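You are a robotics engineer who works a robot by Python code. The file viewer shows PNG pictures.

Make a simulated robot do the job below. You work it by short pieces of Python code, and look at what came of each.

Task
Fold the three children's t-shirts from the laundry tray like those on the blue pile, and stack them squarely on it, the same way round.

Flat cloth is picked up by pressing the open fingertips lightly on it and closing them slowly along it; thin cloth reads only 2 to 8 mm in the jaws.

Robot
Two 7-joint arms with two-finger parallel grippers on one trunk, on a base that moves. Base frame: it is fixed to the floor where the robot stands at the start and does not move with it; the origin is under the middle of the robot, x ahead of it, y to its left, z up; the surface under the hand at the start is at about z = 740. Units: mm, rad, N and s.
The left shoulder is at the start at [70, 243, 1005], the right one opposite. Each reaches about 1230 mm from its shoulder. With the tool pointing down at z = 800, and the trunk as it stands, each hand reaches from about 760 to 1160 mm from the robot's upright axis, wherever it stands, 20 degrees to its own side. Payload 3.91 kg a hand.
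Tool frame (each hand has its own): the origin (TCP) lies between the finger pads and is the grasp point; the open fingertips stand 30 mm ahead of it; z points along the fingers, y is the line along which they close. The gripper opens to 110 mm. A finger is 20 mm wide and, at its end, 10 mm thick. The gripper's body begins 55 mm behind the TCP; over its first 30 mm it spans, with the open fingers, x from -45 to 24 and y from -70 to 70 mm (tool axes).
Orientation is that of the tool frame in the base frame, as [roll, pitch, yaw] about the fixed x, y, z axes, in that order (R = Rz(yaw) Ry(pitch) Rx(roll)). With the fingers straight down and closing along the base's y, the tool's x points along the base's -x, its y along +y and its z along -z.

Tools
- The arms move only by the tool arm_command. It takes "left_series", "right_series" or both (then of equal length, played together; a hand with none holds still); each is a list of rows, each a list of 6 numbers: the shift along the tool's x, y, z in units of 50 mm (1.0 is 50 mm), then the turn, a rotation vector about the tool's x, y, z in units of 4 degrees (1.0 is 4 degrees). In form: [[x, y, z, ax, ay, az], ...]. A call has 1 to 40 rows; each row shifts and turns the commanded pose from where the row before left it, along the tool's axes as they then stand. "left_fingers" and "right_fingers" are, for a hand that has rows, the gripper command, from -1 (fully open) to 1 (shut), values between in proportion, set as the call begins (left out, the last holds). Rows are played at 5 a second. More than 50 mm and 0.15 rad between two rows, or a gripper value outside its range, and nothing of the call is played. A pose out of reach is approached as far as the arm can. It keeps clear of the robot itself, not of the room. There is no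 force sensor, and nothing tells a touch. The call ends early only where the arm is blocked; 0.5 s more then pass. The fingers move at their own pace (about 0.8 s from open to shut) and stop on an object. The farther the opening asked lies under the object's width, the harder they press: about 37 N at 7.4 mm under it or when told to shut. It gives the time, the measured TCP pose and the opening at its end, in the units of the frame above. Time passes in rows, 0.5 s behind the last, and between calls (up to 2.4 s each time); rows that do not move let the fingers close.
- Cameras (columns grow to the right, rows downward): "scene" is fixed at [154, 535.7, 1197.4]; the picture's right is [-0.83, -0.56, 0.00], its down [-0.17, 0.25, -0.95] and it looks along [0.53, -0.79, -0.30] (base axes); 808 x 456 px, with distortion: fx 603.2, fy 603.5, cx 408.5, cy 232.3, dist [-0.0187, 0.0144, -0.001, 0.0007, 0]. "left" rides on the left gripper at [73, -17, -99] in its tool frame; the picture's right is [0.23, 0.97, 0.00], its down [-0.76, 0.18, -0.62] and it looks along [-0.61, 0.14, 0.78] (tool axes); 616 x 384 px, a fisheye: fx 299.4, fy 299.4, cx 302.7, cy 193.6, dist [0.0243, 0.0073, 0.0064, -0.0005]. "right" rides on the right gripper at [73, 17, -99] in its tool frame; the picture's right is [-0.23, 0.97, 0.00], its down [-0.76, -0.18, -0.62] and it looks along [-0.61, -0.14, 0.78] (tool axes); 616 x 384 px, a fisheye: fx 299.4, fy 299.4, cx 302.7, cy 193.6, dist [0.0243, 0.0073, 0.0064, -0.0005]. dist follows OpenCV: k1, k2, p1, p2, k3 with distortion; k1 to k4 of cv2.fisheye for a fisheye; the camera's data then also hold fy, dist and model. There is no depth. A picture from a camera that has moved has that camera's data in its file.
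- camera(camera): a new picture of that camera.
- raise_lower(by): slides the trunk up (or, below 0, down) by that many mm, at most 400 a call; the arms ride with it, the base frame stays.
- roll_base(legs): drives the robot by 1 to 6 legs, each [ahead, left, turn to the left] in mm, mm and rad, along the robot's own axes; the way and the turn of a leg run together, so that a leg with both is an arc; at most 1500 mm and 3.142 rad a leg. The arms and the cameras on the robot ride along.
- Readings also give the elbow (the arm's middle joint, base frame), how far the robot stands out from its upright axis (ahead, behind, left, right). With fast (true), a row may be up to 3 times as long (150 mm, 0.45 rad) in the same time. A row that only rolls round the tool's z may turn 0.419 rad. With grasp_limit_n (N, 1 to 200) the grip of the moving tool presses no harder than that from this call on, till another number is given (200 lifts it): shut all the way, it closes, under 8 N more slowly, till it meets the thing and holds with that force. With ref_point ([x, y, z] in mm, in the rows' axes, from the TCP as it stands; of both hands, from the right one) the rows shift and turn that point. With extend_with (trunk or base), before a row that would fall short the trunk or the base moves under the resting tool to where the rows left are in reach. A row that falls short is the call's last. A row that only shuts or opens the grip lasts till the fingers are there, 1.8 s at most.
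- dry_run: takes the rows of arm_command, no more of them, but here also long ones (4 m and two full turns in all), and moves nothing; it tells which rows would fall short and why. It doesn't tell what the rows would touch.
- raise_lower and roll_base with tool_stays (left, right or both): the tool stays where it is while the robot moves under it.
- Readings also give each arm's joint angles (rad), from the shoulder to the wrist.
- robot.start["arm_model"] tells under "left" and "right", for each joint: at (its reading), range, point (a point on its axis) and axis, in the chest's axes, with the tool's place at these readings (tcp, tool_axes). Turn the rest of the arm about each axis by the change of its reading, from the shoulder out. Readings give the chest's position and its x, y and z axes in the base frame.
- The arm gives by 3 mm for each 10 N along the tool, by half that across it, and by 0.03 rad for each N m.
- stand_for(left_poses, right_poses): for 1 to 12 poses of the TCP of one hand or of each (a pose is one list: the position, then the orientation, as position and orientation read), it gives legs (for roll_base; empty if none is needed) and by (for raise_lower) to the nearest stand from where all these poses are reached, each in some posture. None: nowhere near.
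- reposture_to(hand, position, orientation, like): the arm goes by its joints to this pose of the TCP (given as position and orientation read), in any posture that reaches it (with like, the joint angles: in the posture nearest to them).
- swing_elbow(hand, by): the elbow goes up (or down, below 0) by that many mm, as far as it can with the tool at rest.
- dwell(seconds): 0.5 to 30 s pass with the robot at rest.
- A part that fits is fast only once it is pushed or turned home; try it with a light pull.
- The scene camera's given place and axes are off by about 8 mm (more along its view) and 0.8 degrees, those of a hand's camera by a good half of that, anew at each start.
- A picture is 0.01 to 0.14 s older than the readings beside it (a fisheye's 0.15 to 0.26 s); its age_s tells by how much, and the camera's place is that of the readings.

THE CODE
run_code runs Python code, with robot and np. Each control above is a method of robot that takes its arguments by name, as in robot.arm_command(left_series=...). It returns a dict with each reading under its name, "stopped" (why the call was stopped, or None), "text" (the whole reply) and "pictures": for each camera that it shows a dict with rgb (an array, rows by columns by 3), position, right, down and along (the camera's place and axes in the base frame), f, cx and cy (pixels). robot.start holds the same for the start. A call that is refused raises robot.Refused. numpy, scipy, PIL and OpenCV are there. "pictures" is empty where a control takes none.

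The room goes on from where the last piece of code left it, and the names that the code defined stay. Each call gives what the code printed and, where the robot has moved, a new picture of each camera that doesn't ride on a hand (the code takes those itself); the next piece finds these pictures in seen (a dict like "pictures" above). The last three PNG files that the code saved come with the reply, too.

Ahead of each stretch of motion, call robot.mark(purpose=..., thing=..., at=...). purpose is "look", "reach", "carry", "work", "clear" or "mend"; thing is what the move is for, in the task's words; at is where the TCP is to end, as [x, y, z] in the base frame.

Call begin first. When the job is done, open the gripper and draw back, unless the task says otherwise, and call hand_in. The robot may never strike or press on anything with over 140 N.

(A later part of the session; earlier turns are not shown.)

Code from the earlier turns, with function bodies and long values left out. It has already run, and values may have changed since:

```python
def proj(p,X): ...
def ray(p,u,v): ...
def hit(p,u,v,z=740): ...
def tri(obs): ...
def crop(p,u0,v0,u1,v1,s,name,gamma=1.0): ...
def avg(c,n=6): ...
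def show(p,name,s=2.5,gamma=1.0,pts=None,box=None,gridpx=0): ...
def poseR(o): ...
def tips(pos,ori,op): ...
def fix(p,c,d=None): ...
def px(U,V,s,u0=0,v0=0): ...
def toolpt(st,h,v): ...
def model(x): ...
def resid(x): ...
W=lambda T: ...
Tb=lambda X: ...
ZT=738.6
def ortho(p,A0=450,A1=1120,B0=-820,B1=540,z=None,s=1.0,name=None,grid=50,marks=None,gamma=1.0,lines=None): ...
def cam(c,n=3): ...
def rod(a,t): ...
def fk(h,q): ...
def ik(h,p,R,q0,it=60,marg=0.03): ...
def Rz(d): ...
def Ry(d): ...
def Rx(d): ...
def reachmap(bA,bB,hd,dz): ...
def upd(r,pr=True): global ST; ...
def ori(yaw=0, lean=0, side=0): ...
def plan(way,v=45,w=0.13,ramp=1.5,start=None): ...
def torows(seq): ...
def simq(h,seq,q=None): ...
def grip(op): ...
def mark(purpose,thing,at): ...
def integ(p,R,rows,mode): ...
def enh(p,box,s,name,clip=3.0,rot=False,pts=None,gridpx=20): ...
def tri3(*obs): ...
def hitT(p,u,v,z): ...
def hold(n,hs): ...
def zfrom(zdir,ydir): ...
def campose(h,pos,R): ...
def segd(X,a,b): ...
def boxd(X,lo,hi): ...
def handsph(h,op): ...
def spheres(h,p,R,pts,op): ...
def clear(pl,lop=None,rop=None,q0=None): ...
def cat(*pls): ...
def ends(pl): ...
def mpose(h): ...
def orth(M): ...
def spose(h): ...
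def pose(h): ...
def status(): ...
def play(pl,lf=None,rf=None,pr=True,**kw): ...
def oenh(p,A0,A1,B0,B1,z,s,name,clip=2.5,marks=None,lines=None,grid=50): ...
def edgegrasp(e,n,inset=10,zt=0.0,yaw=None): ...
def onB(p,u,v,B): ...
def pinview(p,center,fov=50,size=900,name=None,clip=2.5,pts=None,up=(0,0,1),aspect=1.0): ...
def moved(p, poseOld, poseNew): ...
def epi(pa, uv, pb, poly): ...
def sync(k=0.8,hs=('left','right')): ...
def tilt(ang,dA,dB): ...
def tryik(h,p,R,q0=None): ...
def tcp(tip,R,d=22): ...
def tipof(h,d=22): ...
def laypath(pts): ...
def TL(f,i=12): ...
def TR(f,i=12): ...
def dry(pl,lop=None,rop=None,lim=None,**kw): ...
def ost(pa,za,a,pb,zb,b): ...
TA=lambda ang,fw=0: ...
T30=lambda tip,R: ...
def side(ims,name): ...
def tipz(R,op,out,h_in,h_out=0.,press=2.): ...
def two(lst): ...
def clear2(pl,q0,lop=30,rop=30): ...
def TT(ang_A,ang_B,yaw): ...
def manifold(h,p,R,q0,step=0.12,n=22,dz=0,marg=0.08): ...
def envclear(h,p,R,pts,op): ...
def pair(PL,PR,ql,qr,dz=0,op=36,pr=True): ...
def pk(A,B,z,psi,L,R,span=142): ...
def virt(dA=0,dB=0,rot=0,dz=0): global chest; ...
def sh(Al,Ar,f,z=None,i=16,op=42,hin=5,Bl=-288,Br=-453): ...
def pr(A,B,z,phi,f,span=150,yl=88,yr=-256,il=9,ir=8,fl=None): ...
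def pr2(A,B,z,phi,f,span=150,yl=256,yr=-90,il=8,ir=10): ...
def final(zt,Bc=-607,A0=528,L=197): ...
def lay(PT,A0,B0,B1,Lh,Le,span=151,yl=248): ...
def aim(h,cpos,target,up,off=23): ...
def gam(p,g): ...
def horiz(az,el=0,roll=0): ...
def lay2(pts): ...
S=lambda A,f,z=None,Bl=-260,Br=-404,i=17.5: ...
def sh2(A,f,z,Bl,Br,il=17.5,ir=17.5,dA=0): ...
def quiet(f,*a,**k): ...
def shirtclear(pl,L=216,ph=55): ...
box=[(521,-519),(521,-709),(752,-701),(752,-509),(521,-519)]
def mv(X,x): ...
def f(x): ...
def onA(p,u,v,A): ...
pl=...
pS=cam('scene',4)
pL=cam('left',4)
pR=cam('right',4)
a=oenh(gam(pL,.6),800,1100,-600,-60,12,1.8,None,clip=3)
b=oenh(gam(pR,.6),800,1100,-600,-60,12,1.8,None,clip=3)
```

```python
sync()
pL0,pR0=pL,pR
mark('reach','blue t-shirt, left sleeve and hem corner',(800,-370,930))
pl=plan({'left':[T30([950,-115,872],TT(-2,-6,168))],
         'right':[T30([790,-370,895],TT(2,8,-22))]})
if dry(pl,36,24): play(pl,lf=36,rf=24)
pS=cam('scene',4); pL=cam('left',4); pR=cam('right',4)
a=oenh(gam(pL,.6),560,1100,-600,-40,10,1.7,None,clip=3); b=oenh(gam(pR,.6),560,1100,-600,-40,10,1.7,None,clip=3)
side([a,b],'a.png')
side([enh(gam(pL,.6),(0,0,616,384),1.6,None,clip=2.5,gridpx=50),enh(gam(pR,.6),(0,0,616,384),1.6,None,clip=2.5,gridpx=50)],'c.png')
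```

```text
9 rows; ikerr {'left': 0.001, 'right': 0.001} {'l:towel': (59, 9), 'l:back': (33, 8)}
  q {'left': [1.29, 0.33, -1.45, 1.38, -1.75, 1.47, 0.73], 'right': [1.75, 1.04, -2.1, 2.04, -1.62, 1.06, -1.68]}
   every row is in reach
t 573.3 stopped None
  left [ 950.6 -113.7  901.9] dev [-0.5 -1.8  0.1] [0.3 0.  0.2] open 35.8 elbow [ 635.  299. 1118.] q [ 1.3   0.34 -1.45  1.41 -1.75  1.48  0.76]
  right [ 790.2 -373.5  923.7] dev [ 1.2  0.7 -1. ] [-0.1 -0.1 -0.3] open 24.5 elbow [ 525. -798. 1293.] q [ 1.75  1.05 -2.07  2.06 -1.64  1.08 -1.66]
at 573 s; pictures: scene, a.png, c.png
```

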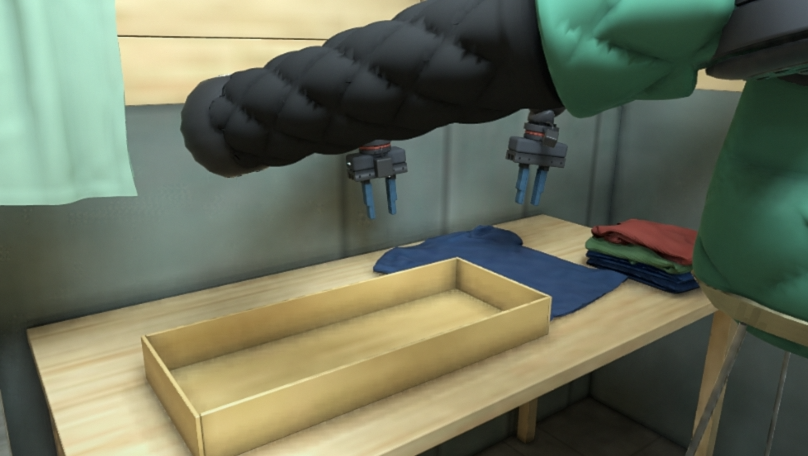

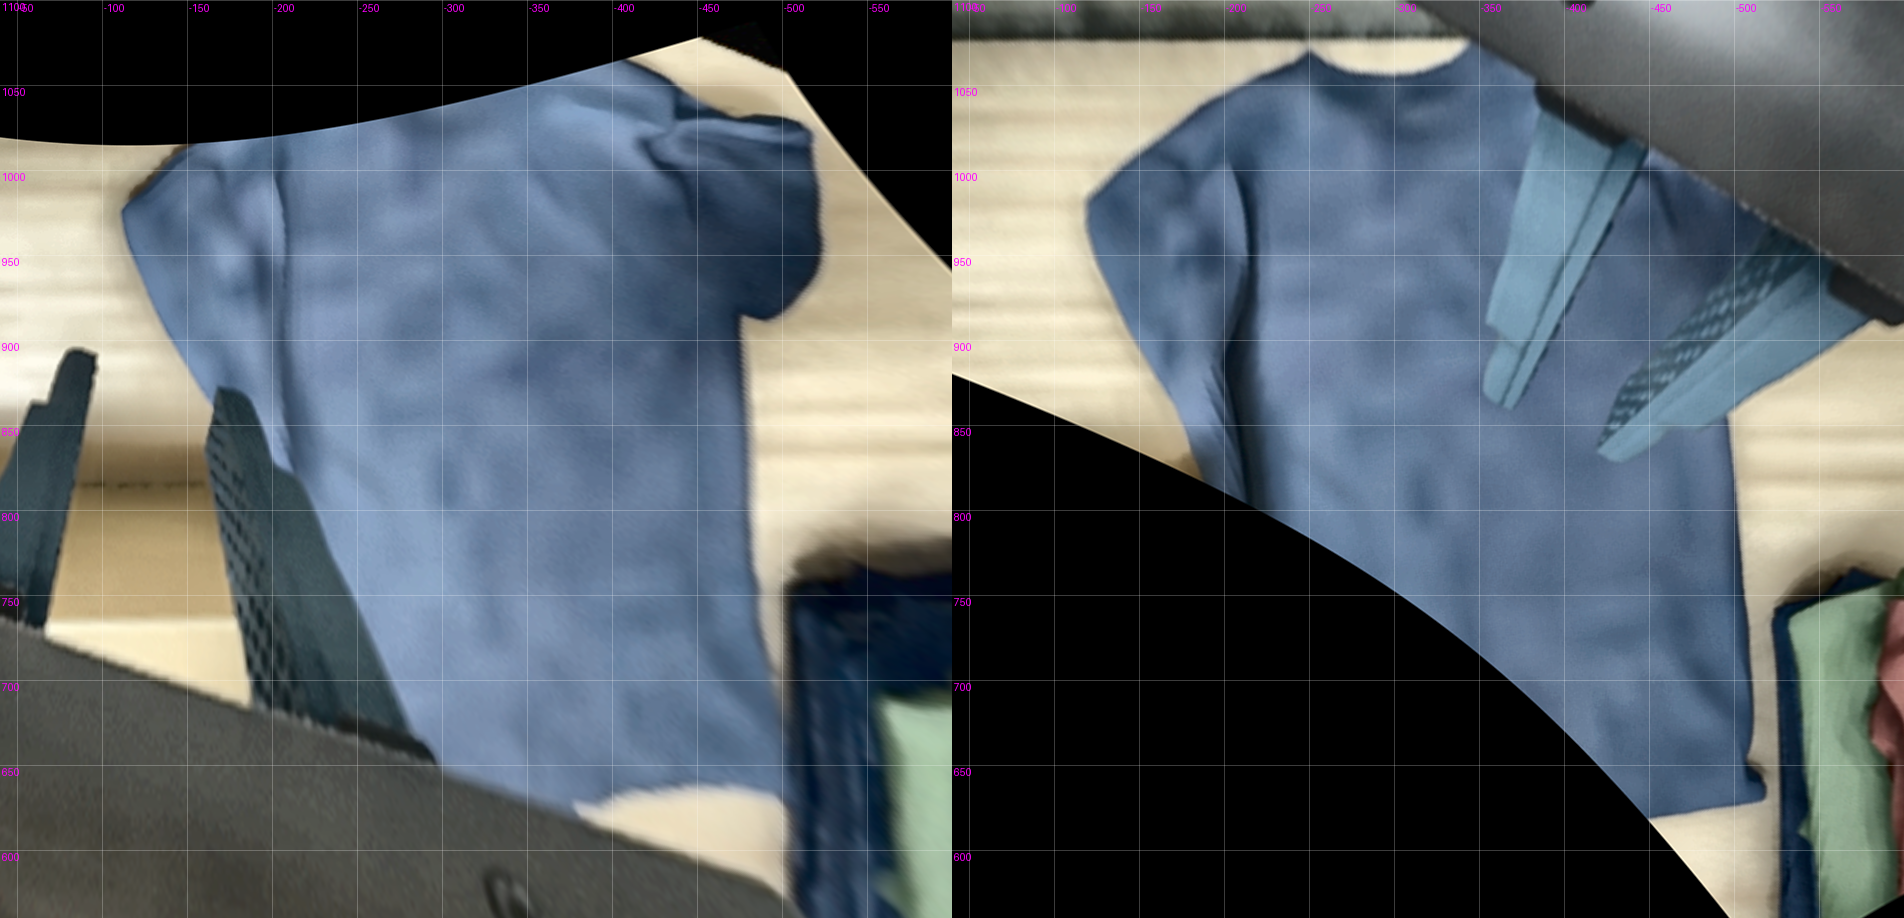

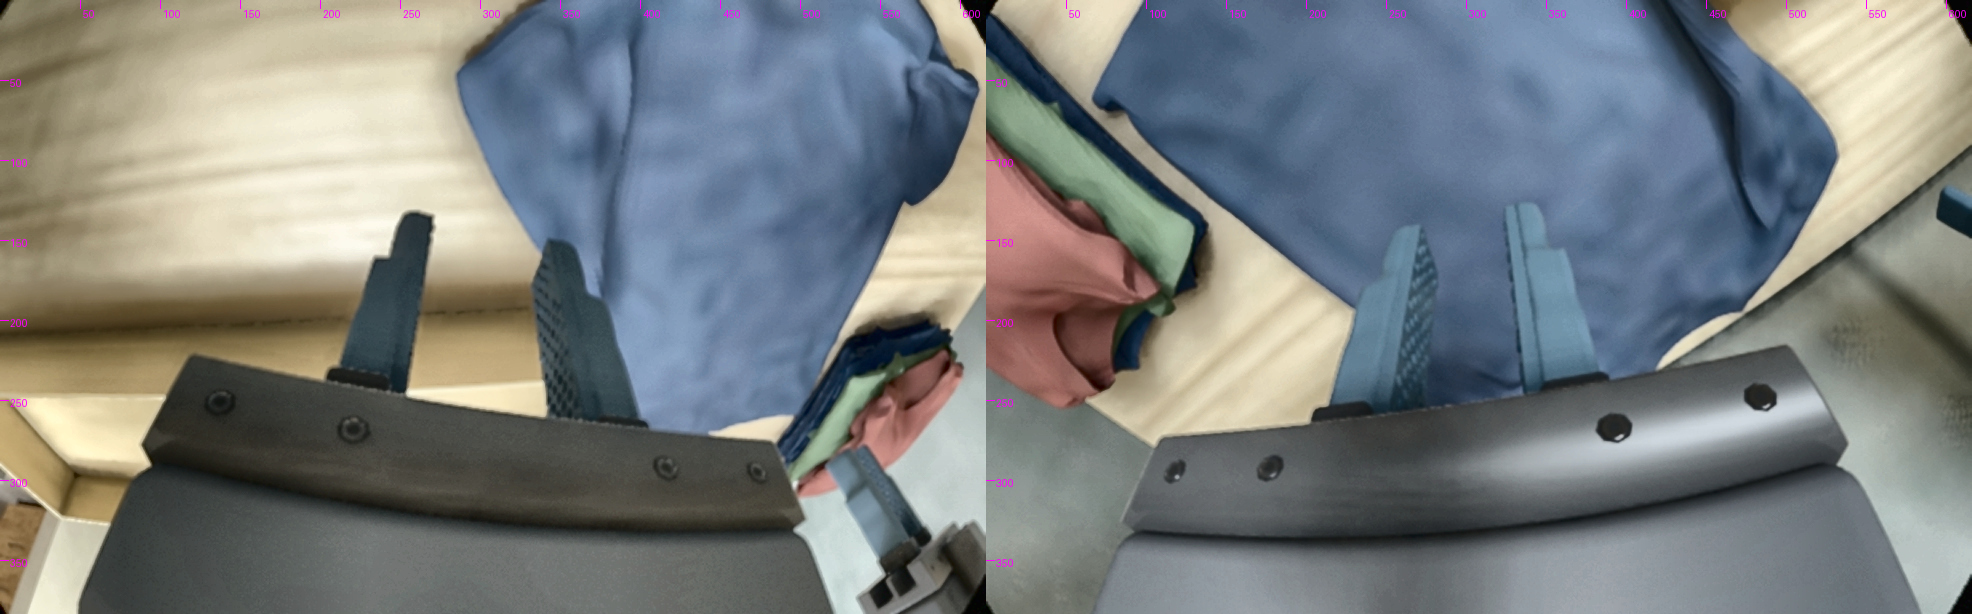

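```python
sync()
pL1,pR1=pL,pR
mark('reach','blue t-shirt, left sleeve and hem corner',(610,-262,870))
pl=plan({'left':[T30([958,-124,835],TT(-2,-4,172))],
         'right':[T30([612,-258,838],TT(0,8,-2))]})
if dry(pl,36,24): play(pl)
pS=cam('scene',4); pL=cam('left',4); pR=cam('right',4)
a=oenh(gam(pL,.6),760,1100,-400,-40,12,2.6,None,clip=3,grid=25); b=oenh(gam(pR,.6),520,860,-540,-160,8,2.6,None,clip=3,grid=25)
side([a,b],'a.png')
side([enh(gam(pL,.6),(0,0,616,384),1.6,None,clip=2.5,gridpx=50),enh(gam(pR,.6),(0,0,616,384),1.6,None,clip=2.5,gridpx=50)],'c.png')
```

```text
7 rows; ikerr {'left': 0.001, 'right': 0.001} {'l:towel': (60, 1), 'l:back': (25, 7), 'r:tray': (51, 7)}
  q {'left': [1.27, 0.28, -1.48, 1.31, -1.79, 1.46, 0.79], 'right': [1.63, 0.9, -2.14, 2.35, -1.93, 1.04, -1.51]}
   every row is in reach
t 575.1 stopped None
  left [ 959.1 -123.   863.4] dev [ 0.  -1.1 -1.5] [ 0.1 -0.   0.1] open 35.8 elbow [ 637.  274. 1105.] q [ 1.27  0.29 -1.48  1.34 -1.79  1.46  0.81]
  right [ 613.3 -262.6  868.3] dev [ 1.3 -0.4  0.6] [-0.2  0.   0.2] open 24.5 elbow [ 586. -746. 1263.] q [ 1.63  0.9  -2.14  2.36 -1.95  1.05 -1.49]
at 575 s; pictures: scene, a.png, c.png
```

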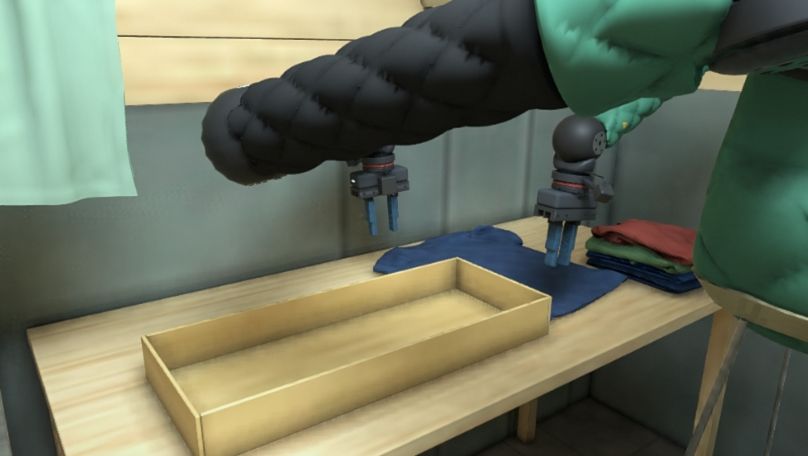

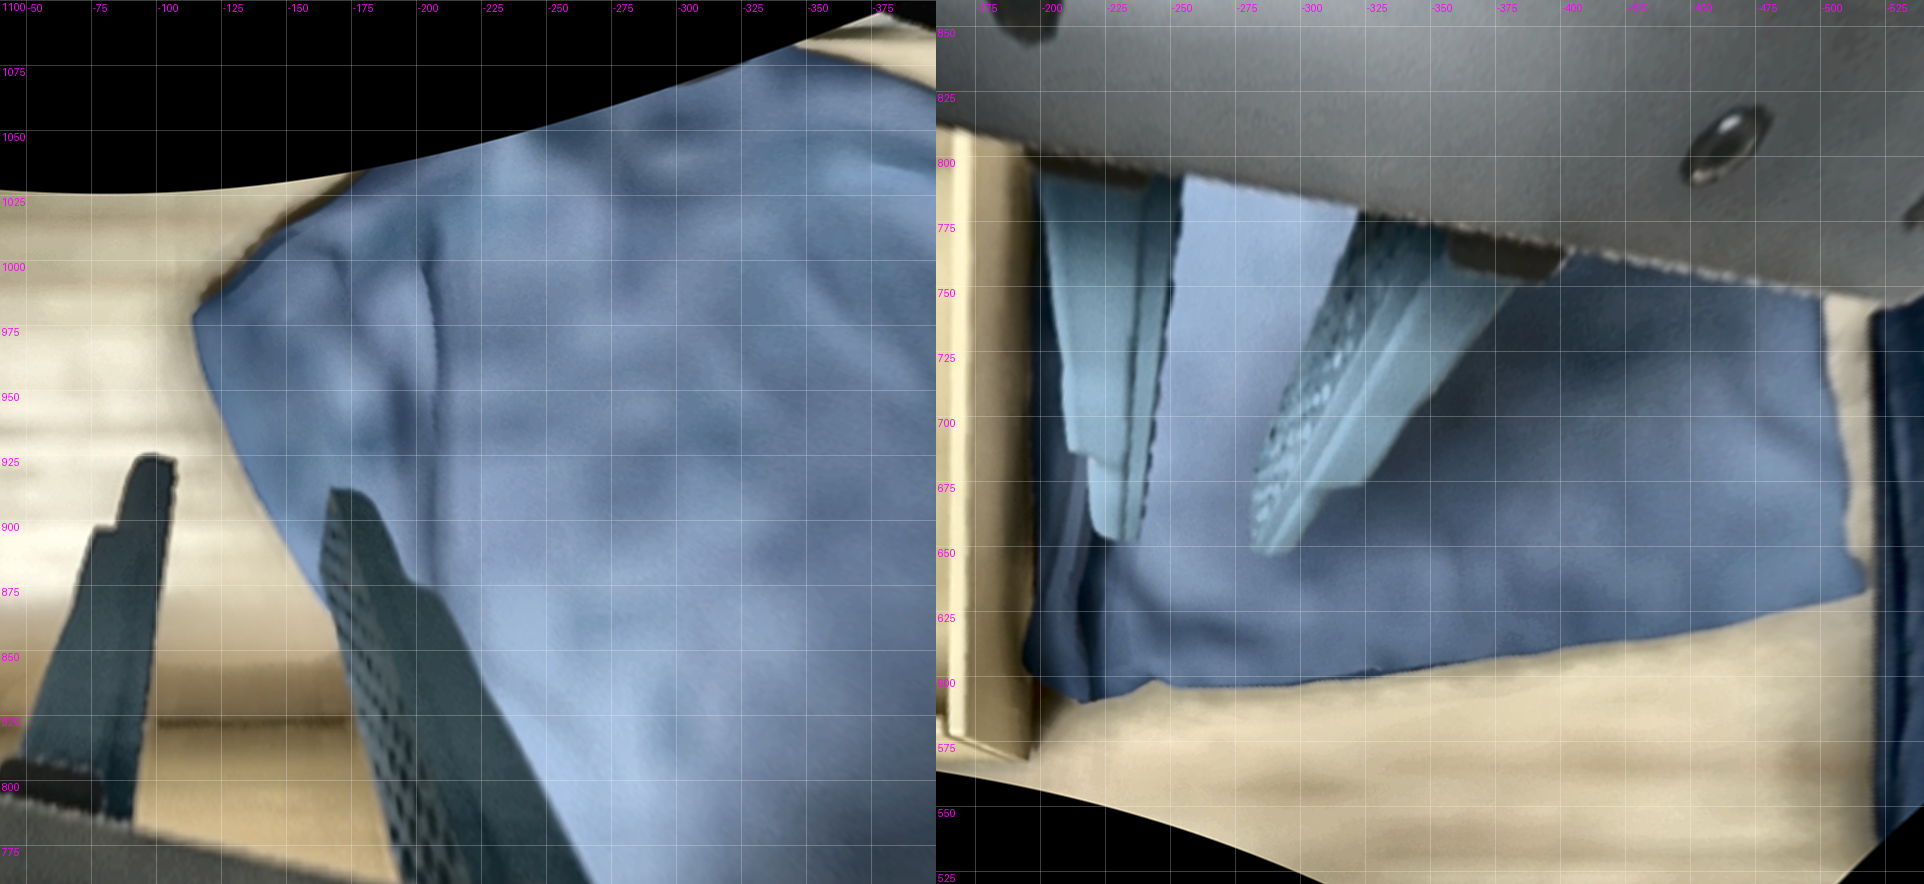

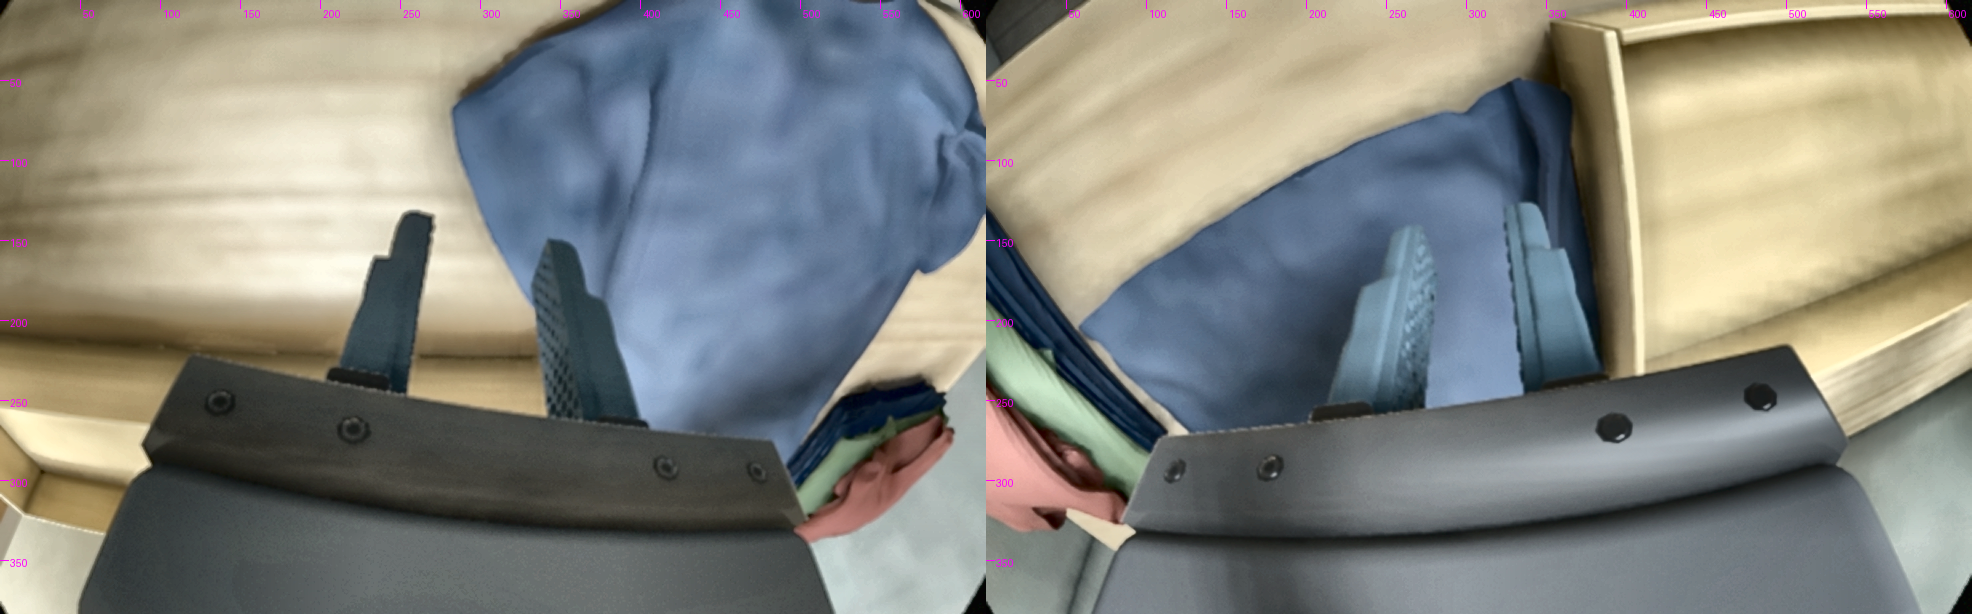

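```python
pR=cam('right',8)
a=enh(gam(pR,.5),(270,30,410,220),5,None,clip=4,gridpx=20)
b=enh(gam(pR1,.5),(390,0,550,170),5.6,None,clip=4,gridpx=20)
side([a,b],'a.png')
enh(gam(pL0,.5),(380,150,560,310),6,'b.png',clip=4,gridpx=20)
```

```text
at 575 s; pictures: a.png, b.png
```

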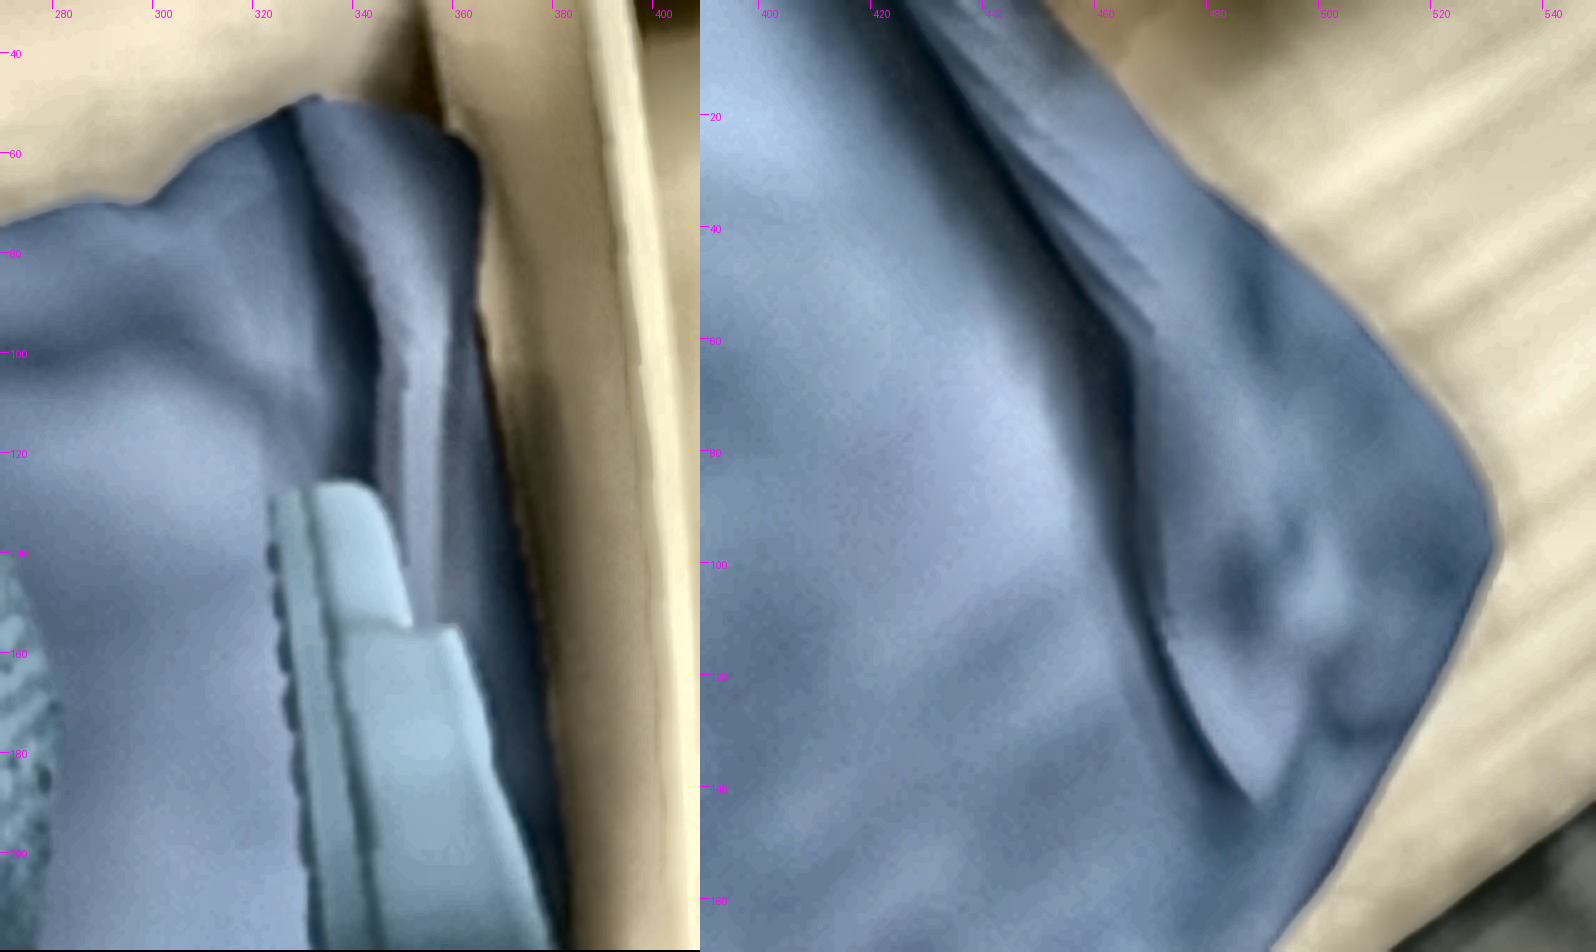

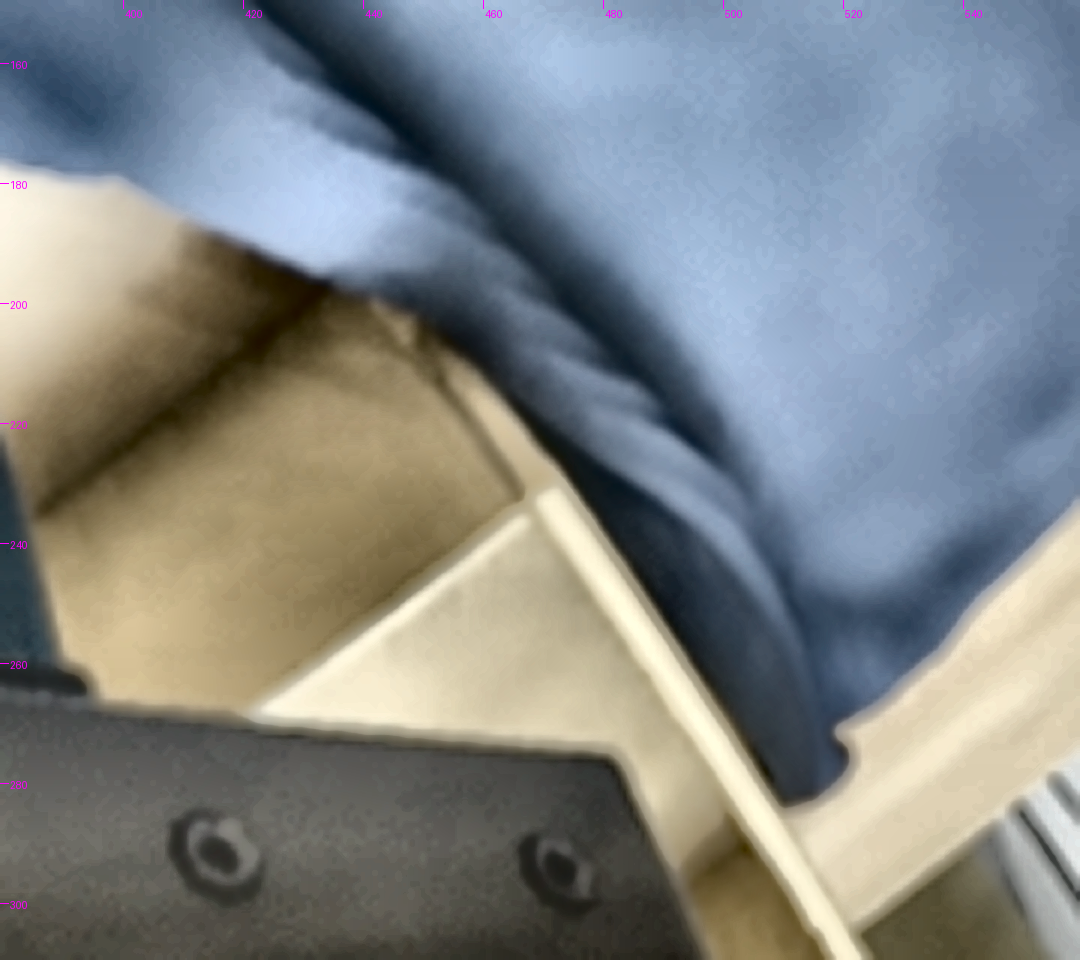

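```python
sync()
RLs=TT(0,-8,180); zl=tipz(RLs,40,(0,1),9); print(zl-ZT)
RRd=TT(0,2,2)
mark('reach','blue t-shirt, left sleeve and hem',(614,-256,772))
pl=plan({'left':[T30([957,-133,785],RLs),T30([957,-133,zl],RLs)],
         'right':[T30([614,-256,785],RRd),T30([614,-256,ZT+2.5],RRd)]},v=[45,25])
if dry(pl,40,24,lim={'back':10}): play(pl,lf=40,rf=24)
pL=cam('left',3); pR=cam('right',3)
side([enh(gam(pL,.6),(120,0,500,270),2.5,None,clip=2.5,gridpx=50),enh(gam(pR,.6),(120,0,500,270),2.5,None,clip=2.5,gridpx=50)],'c.png')
```

```text
4.216537980609587
5 rows; ikerr {'left': 0.001, 'right': 0.001} {'l:towel': (74, 1), 'l:back': (27, 1), 'l:tipZ': (0, 5), 'r:tray': (18, 5), 'r:tipZ': (1, 5)}
  q {'left': [1.16, 0.27, -1.49, 1.24, -1.85, 1.31, 0.88], 'right': [1.51, 0.78, -2.21, 2.22, -2.07, 1.04, -1.5]}
   every row is in reach
t 576.8 stopped None
  left [ 955.6 -127.5  774.5] dev [-1.4  1.3  2. ] [ 0.  -0.  -0.4] open 39.0 elbow [ 618.  271. 1050.] q [ 1.17  0.29 -1.48  1.29 -1.85  1.32  0.9 ]
  right [ 611.7 -254.8  772.6] dev [-2.3  2.3  1.5] [-0.1 -0.   0.1] open 23.7 elbow [ 626. -697. 1213.] q [ 1.52  0.78 -2.2   2.25 -2.07  1.06 -1.48]
at 577 s; pictures: scene, c.png
```

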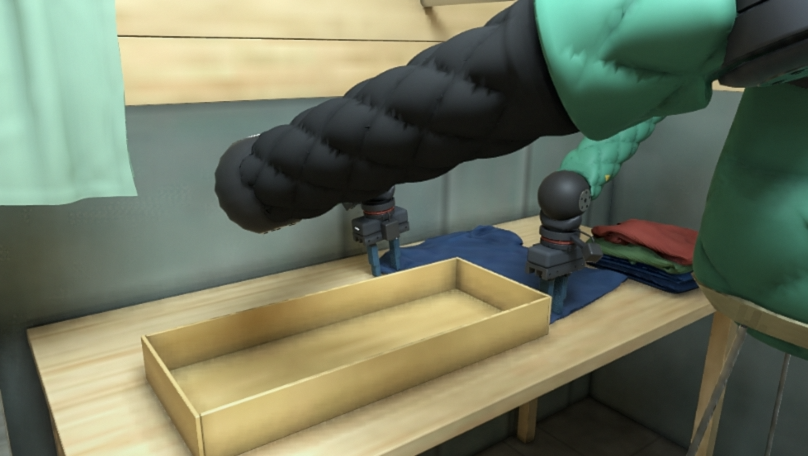

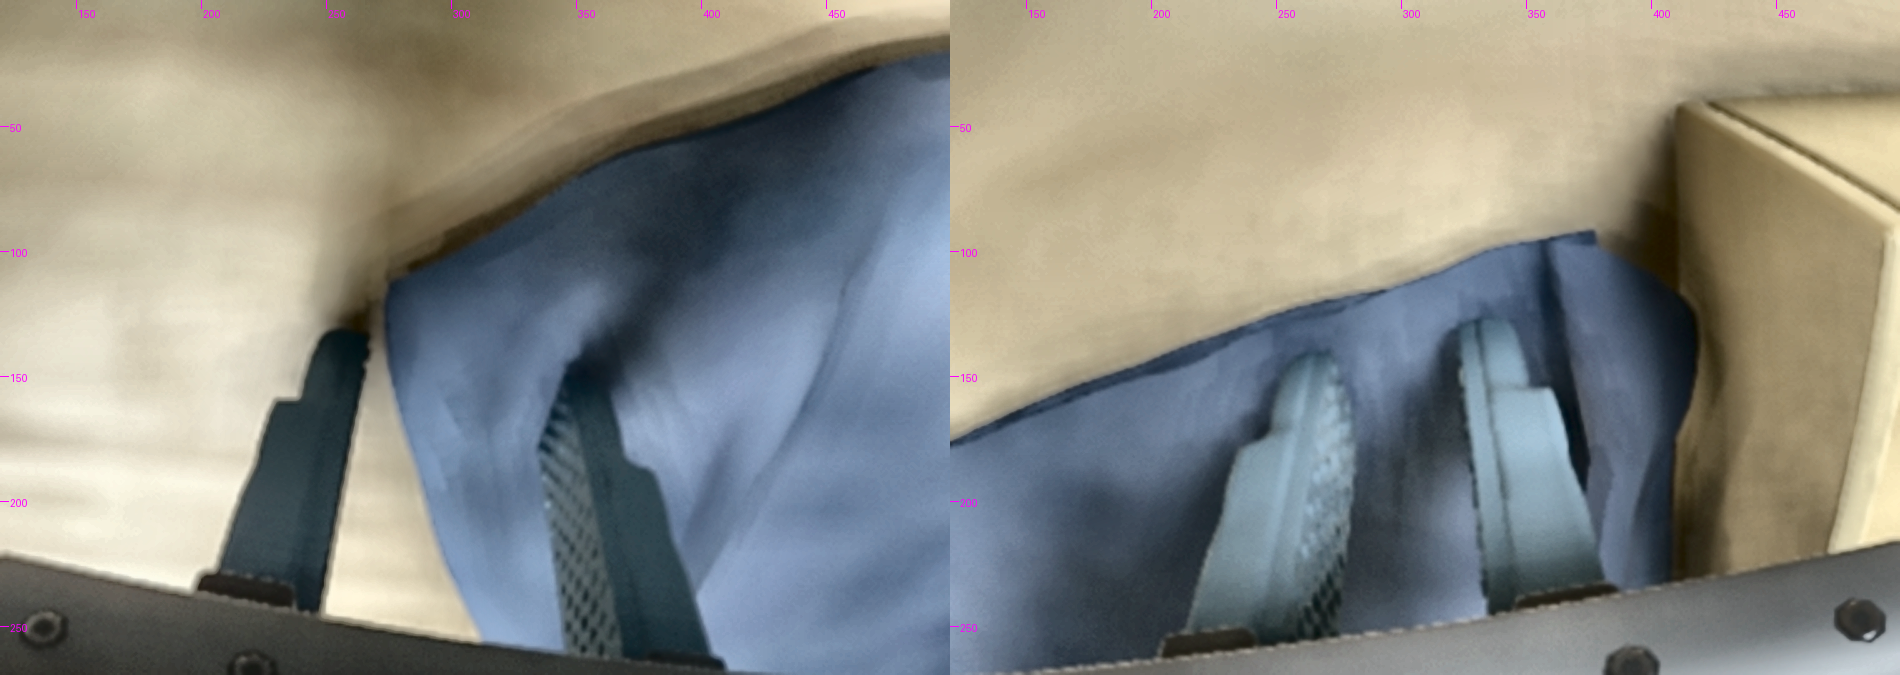

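```python
pR2=cam('right',12)
a=enh(gam(pR2,.45),(320,70,450,240),6,None,clip=6,gridpx=10)
for u,v in [(377,92),(360,100),(400,107),(418,130),(410,175),(370,160),(378,200),(395,180)]:
    print((u,v),[hitT(pR2,u,v,ZT+z).round(0)[:2].tolist() for z in(2,12,22,32)])
b=enh(gam(pL0,.45),(440,190,540,295),9.7,None,clip=6,gridpx=10)
side([a,b],'a.png')
```

```text
(377, 92) [[591.0, -213.0], [587.0, -215.0], [584.0, -217.0], [580.0, -220.0]]
(360, 100) [[594.0, -222.0], [590.0, -223.0], [586.0, -225.0], [582.0, -226.0]]
(400, 107) [[601.0, -202.0], [596.0, -205.0], [592.0, -208.0], [587.0, -211.0]]
(418, 130) [[615.0, -193.0], [609.0, -196.0], [604.0, -200.0], [598.0, -204.0]]
(410, 175) [[643.0, -197.0], [635.0, -200.0], [627.0, -204.0], [620.0, -207.0]]
(370, 160) [[629.0, -219.0], [622.0, -221.0], [615.0, -223.0], [608.0, -224.0]]
(378, 200) [[657.0, -216.0], [648.0, -218.0], [640.0, -220.0], [631.0, -222.0]]
(395, 180) [[645.0, -206.0], [637.0, -208.0], [629.0, -211.0], [621.0, -214.0]]
at 577 s; pictures: a.png
```

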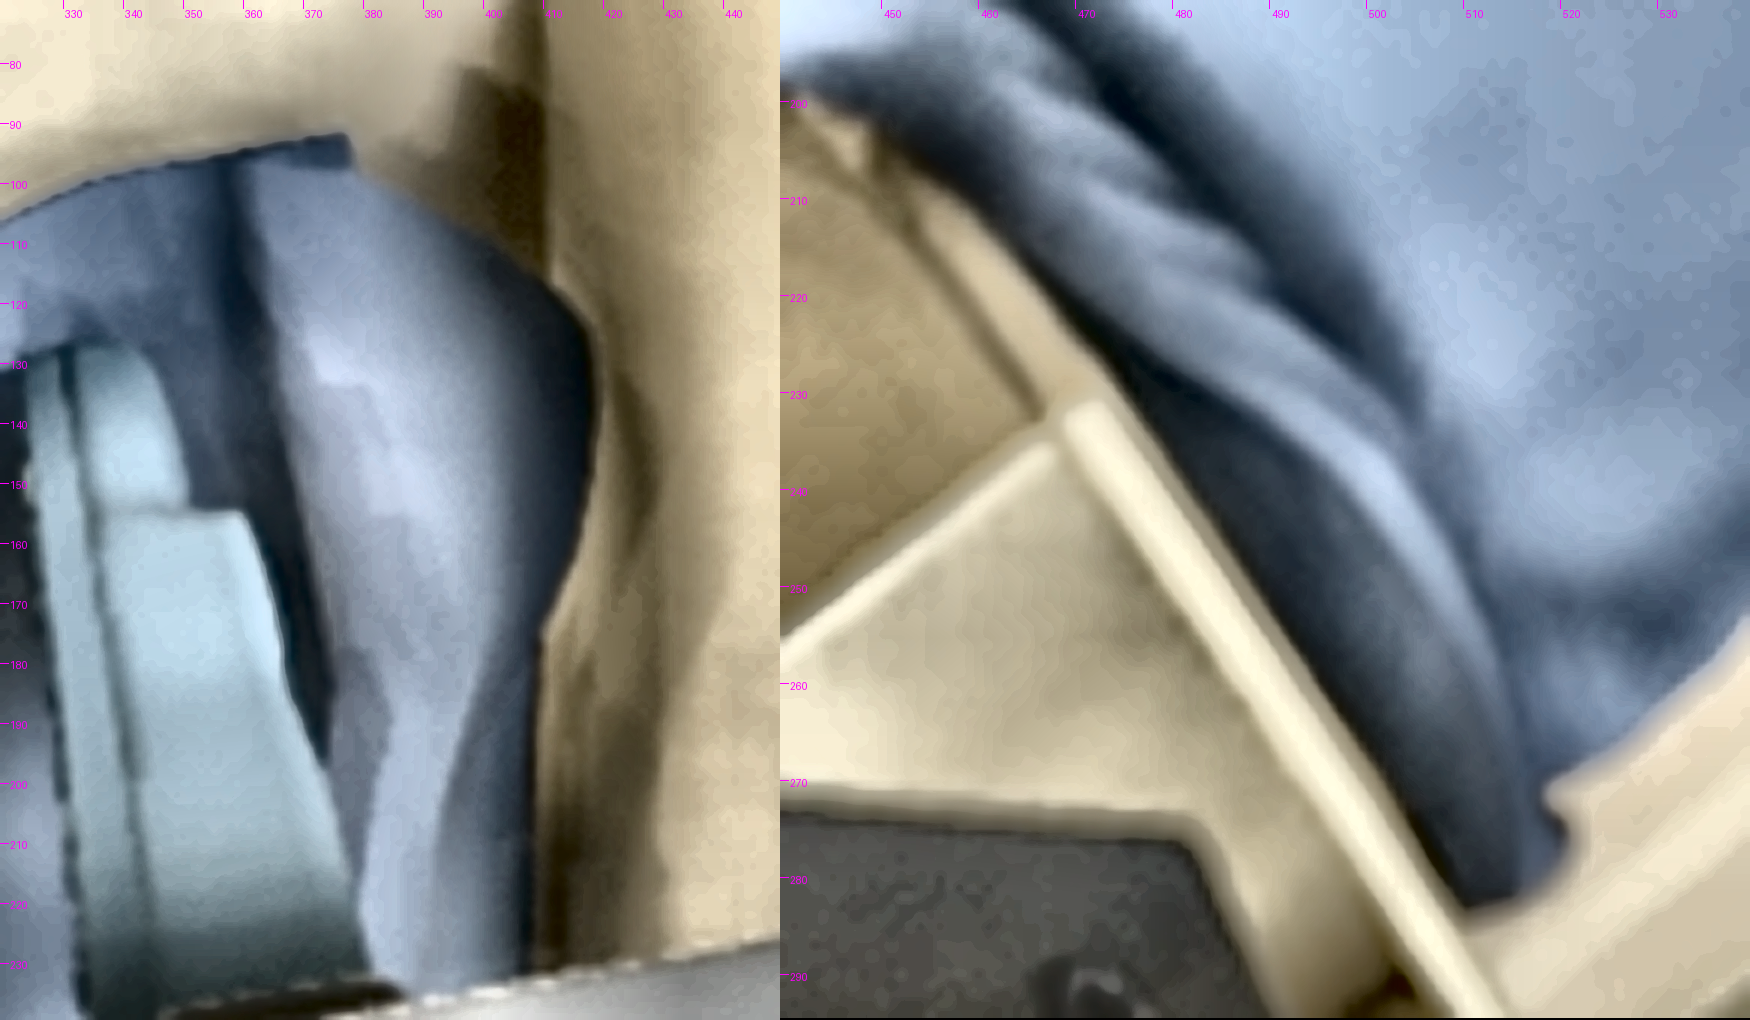

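```python
mark('work','blue t-shirt, smooth the side edge off the tray wall',(618,-308,772))
pl=plan({'right':[T30([618,-308,ZT+2.0],RRd)]},v=14)
pl['left']=[pose('left')]*len(pl['right'])
play(pl,lf=0)
pL=cam('left',3); pR=cam('right',5)
side([enh(gam(pL,.6),(120,0,500,270),2.3,None,clip=2.5,gridpx=50),enh(gam(pR,.5),(120,0,580,270),2.3,None,clip=3.5,gridpx=50)],'c.png')
```

```text
t 578.7 stopped None
  left [ 954.6 -127.4  773.5] dev [-2.4  1.4  1. ] [-0.1  0.  -0.4] open 3.2 elbow [ 620.  271. 1050.] q [ 1.17  0.29 -1.48  1.29 -1.85  1.32  0.9 ]
  right [ 617.6 -306.8  773.8] dev [-0.4  2.2  3.2] [-0.1 -0.   0.1] open 23.8 elbow [ 575. -750. 1207.] q [ 1.51  0.92 -2.18  2.27 -2.08  1.08 -1.6 ]
at 579 s; pictures: scene, c.png
```

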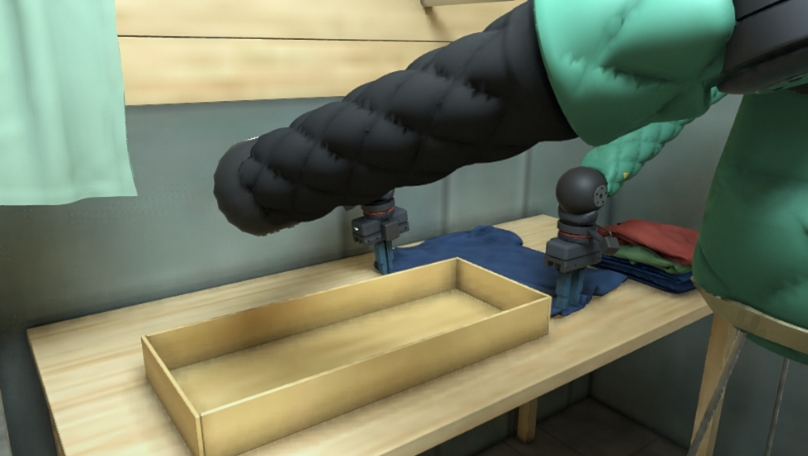

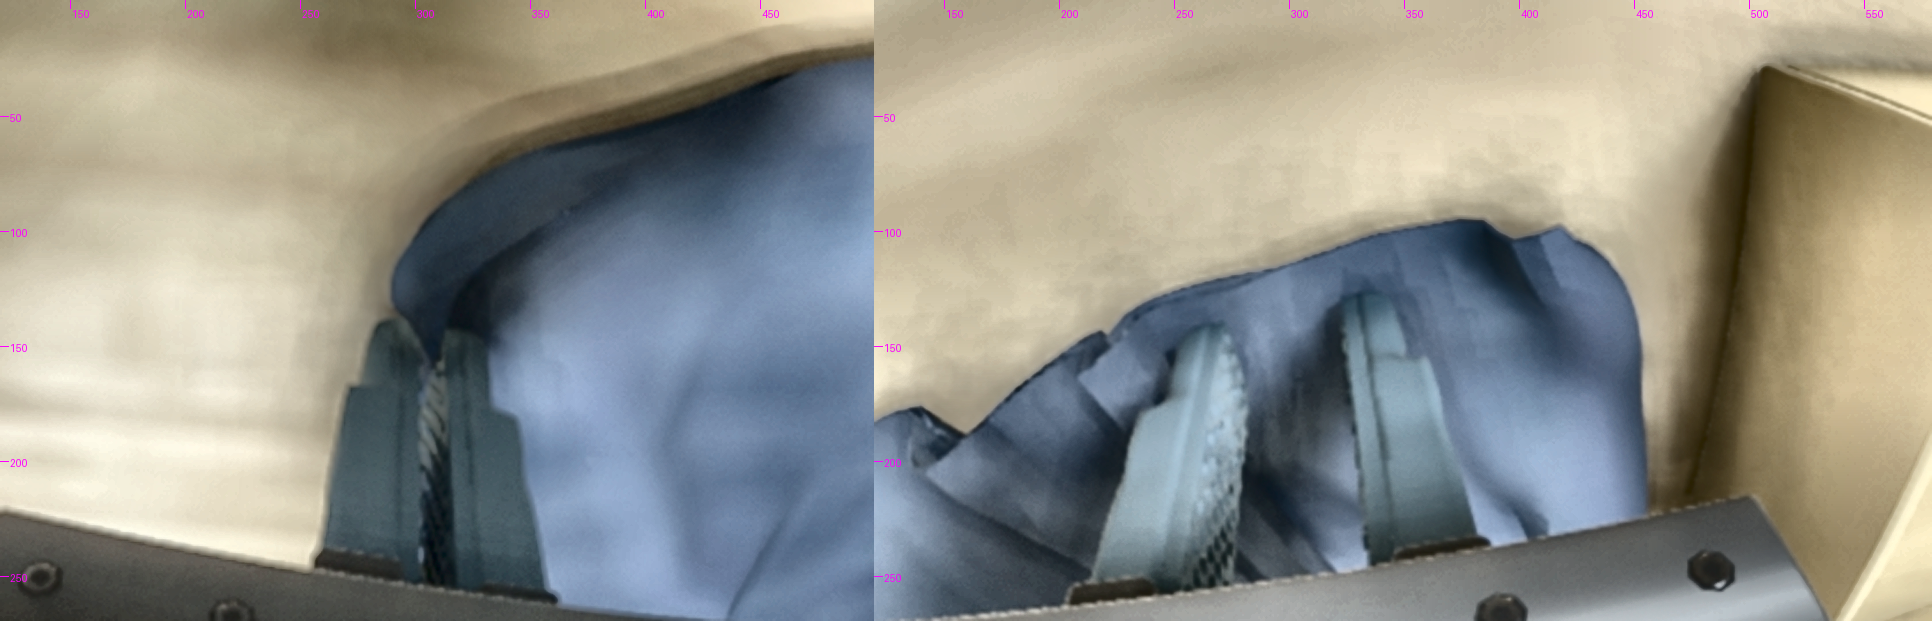

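```python
sync(hs=('right',))
pR3=pR
a=oenh(gam(pR,.5),560,700,-380,-180,8,5,None,clip=3,grid=10)
mark('reach','blue t-shirt, left hem corner',(614,-245,805))
pl=plan({'right':[T30([618,-305,762],RRd),T30([614,-275,778],TT(0,5,2)),T30([612,-245,778],TT(0,7,2))]},v=30)
if dry(pl,None,34): play(pl,rf=34)
pR=cam('right',6)
b=oenh(gam(pR,.5),560,700,-340,-180,8,5,None,clip=3,grid=10)
side([a,b],'a.png')
enh(gam(pR,.5),(170,30,480,260),4,'c.png',clip=4,gridpx=20)
```

```text
5 rows; ikerr {'left': 0.001, 'right': 0.0} {'r:tray': (16, 5), 'r:tipZ': (13, 1)}
  q {'right': [1.51, 0.85, -2.12, 2.28, -2.02, 1.04, -1.55]}
   every row is in reach
t 580.1 stopped None
  left [ 954.6 -127.5  773.5] dev [-2.4  1.4  1. ] [-0.1  0.  -0.4] open 3.2 elbow [ 618.  272. 1050.] q [ 1.17  0.29 -1.48  1.29 -1.85  1.32  0.9 ]
  right [ 609.4 -247.6  808.1] dev [-2.6  1.   0.3] [-0.   0.1 -0. ] open 33.7 elbow [ 599. -726. 1208.] q [ 1.5   0.86 -2.11  2.3  -2.04  1.06 -1.53]
at 580 s; pictures: scene, a.png, c.png
```

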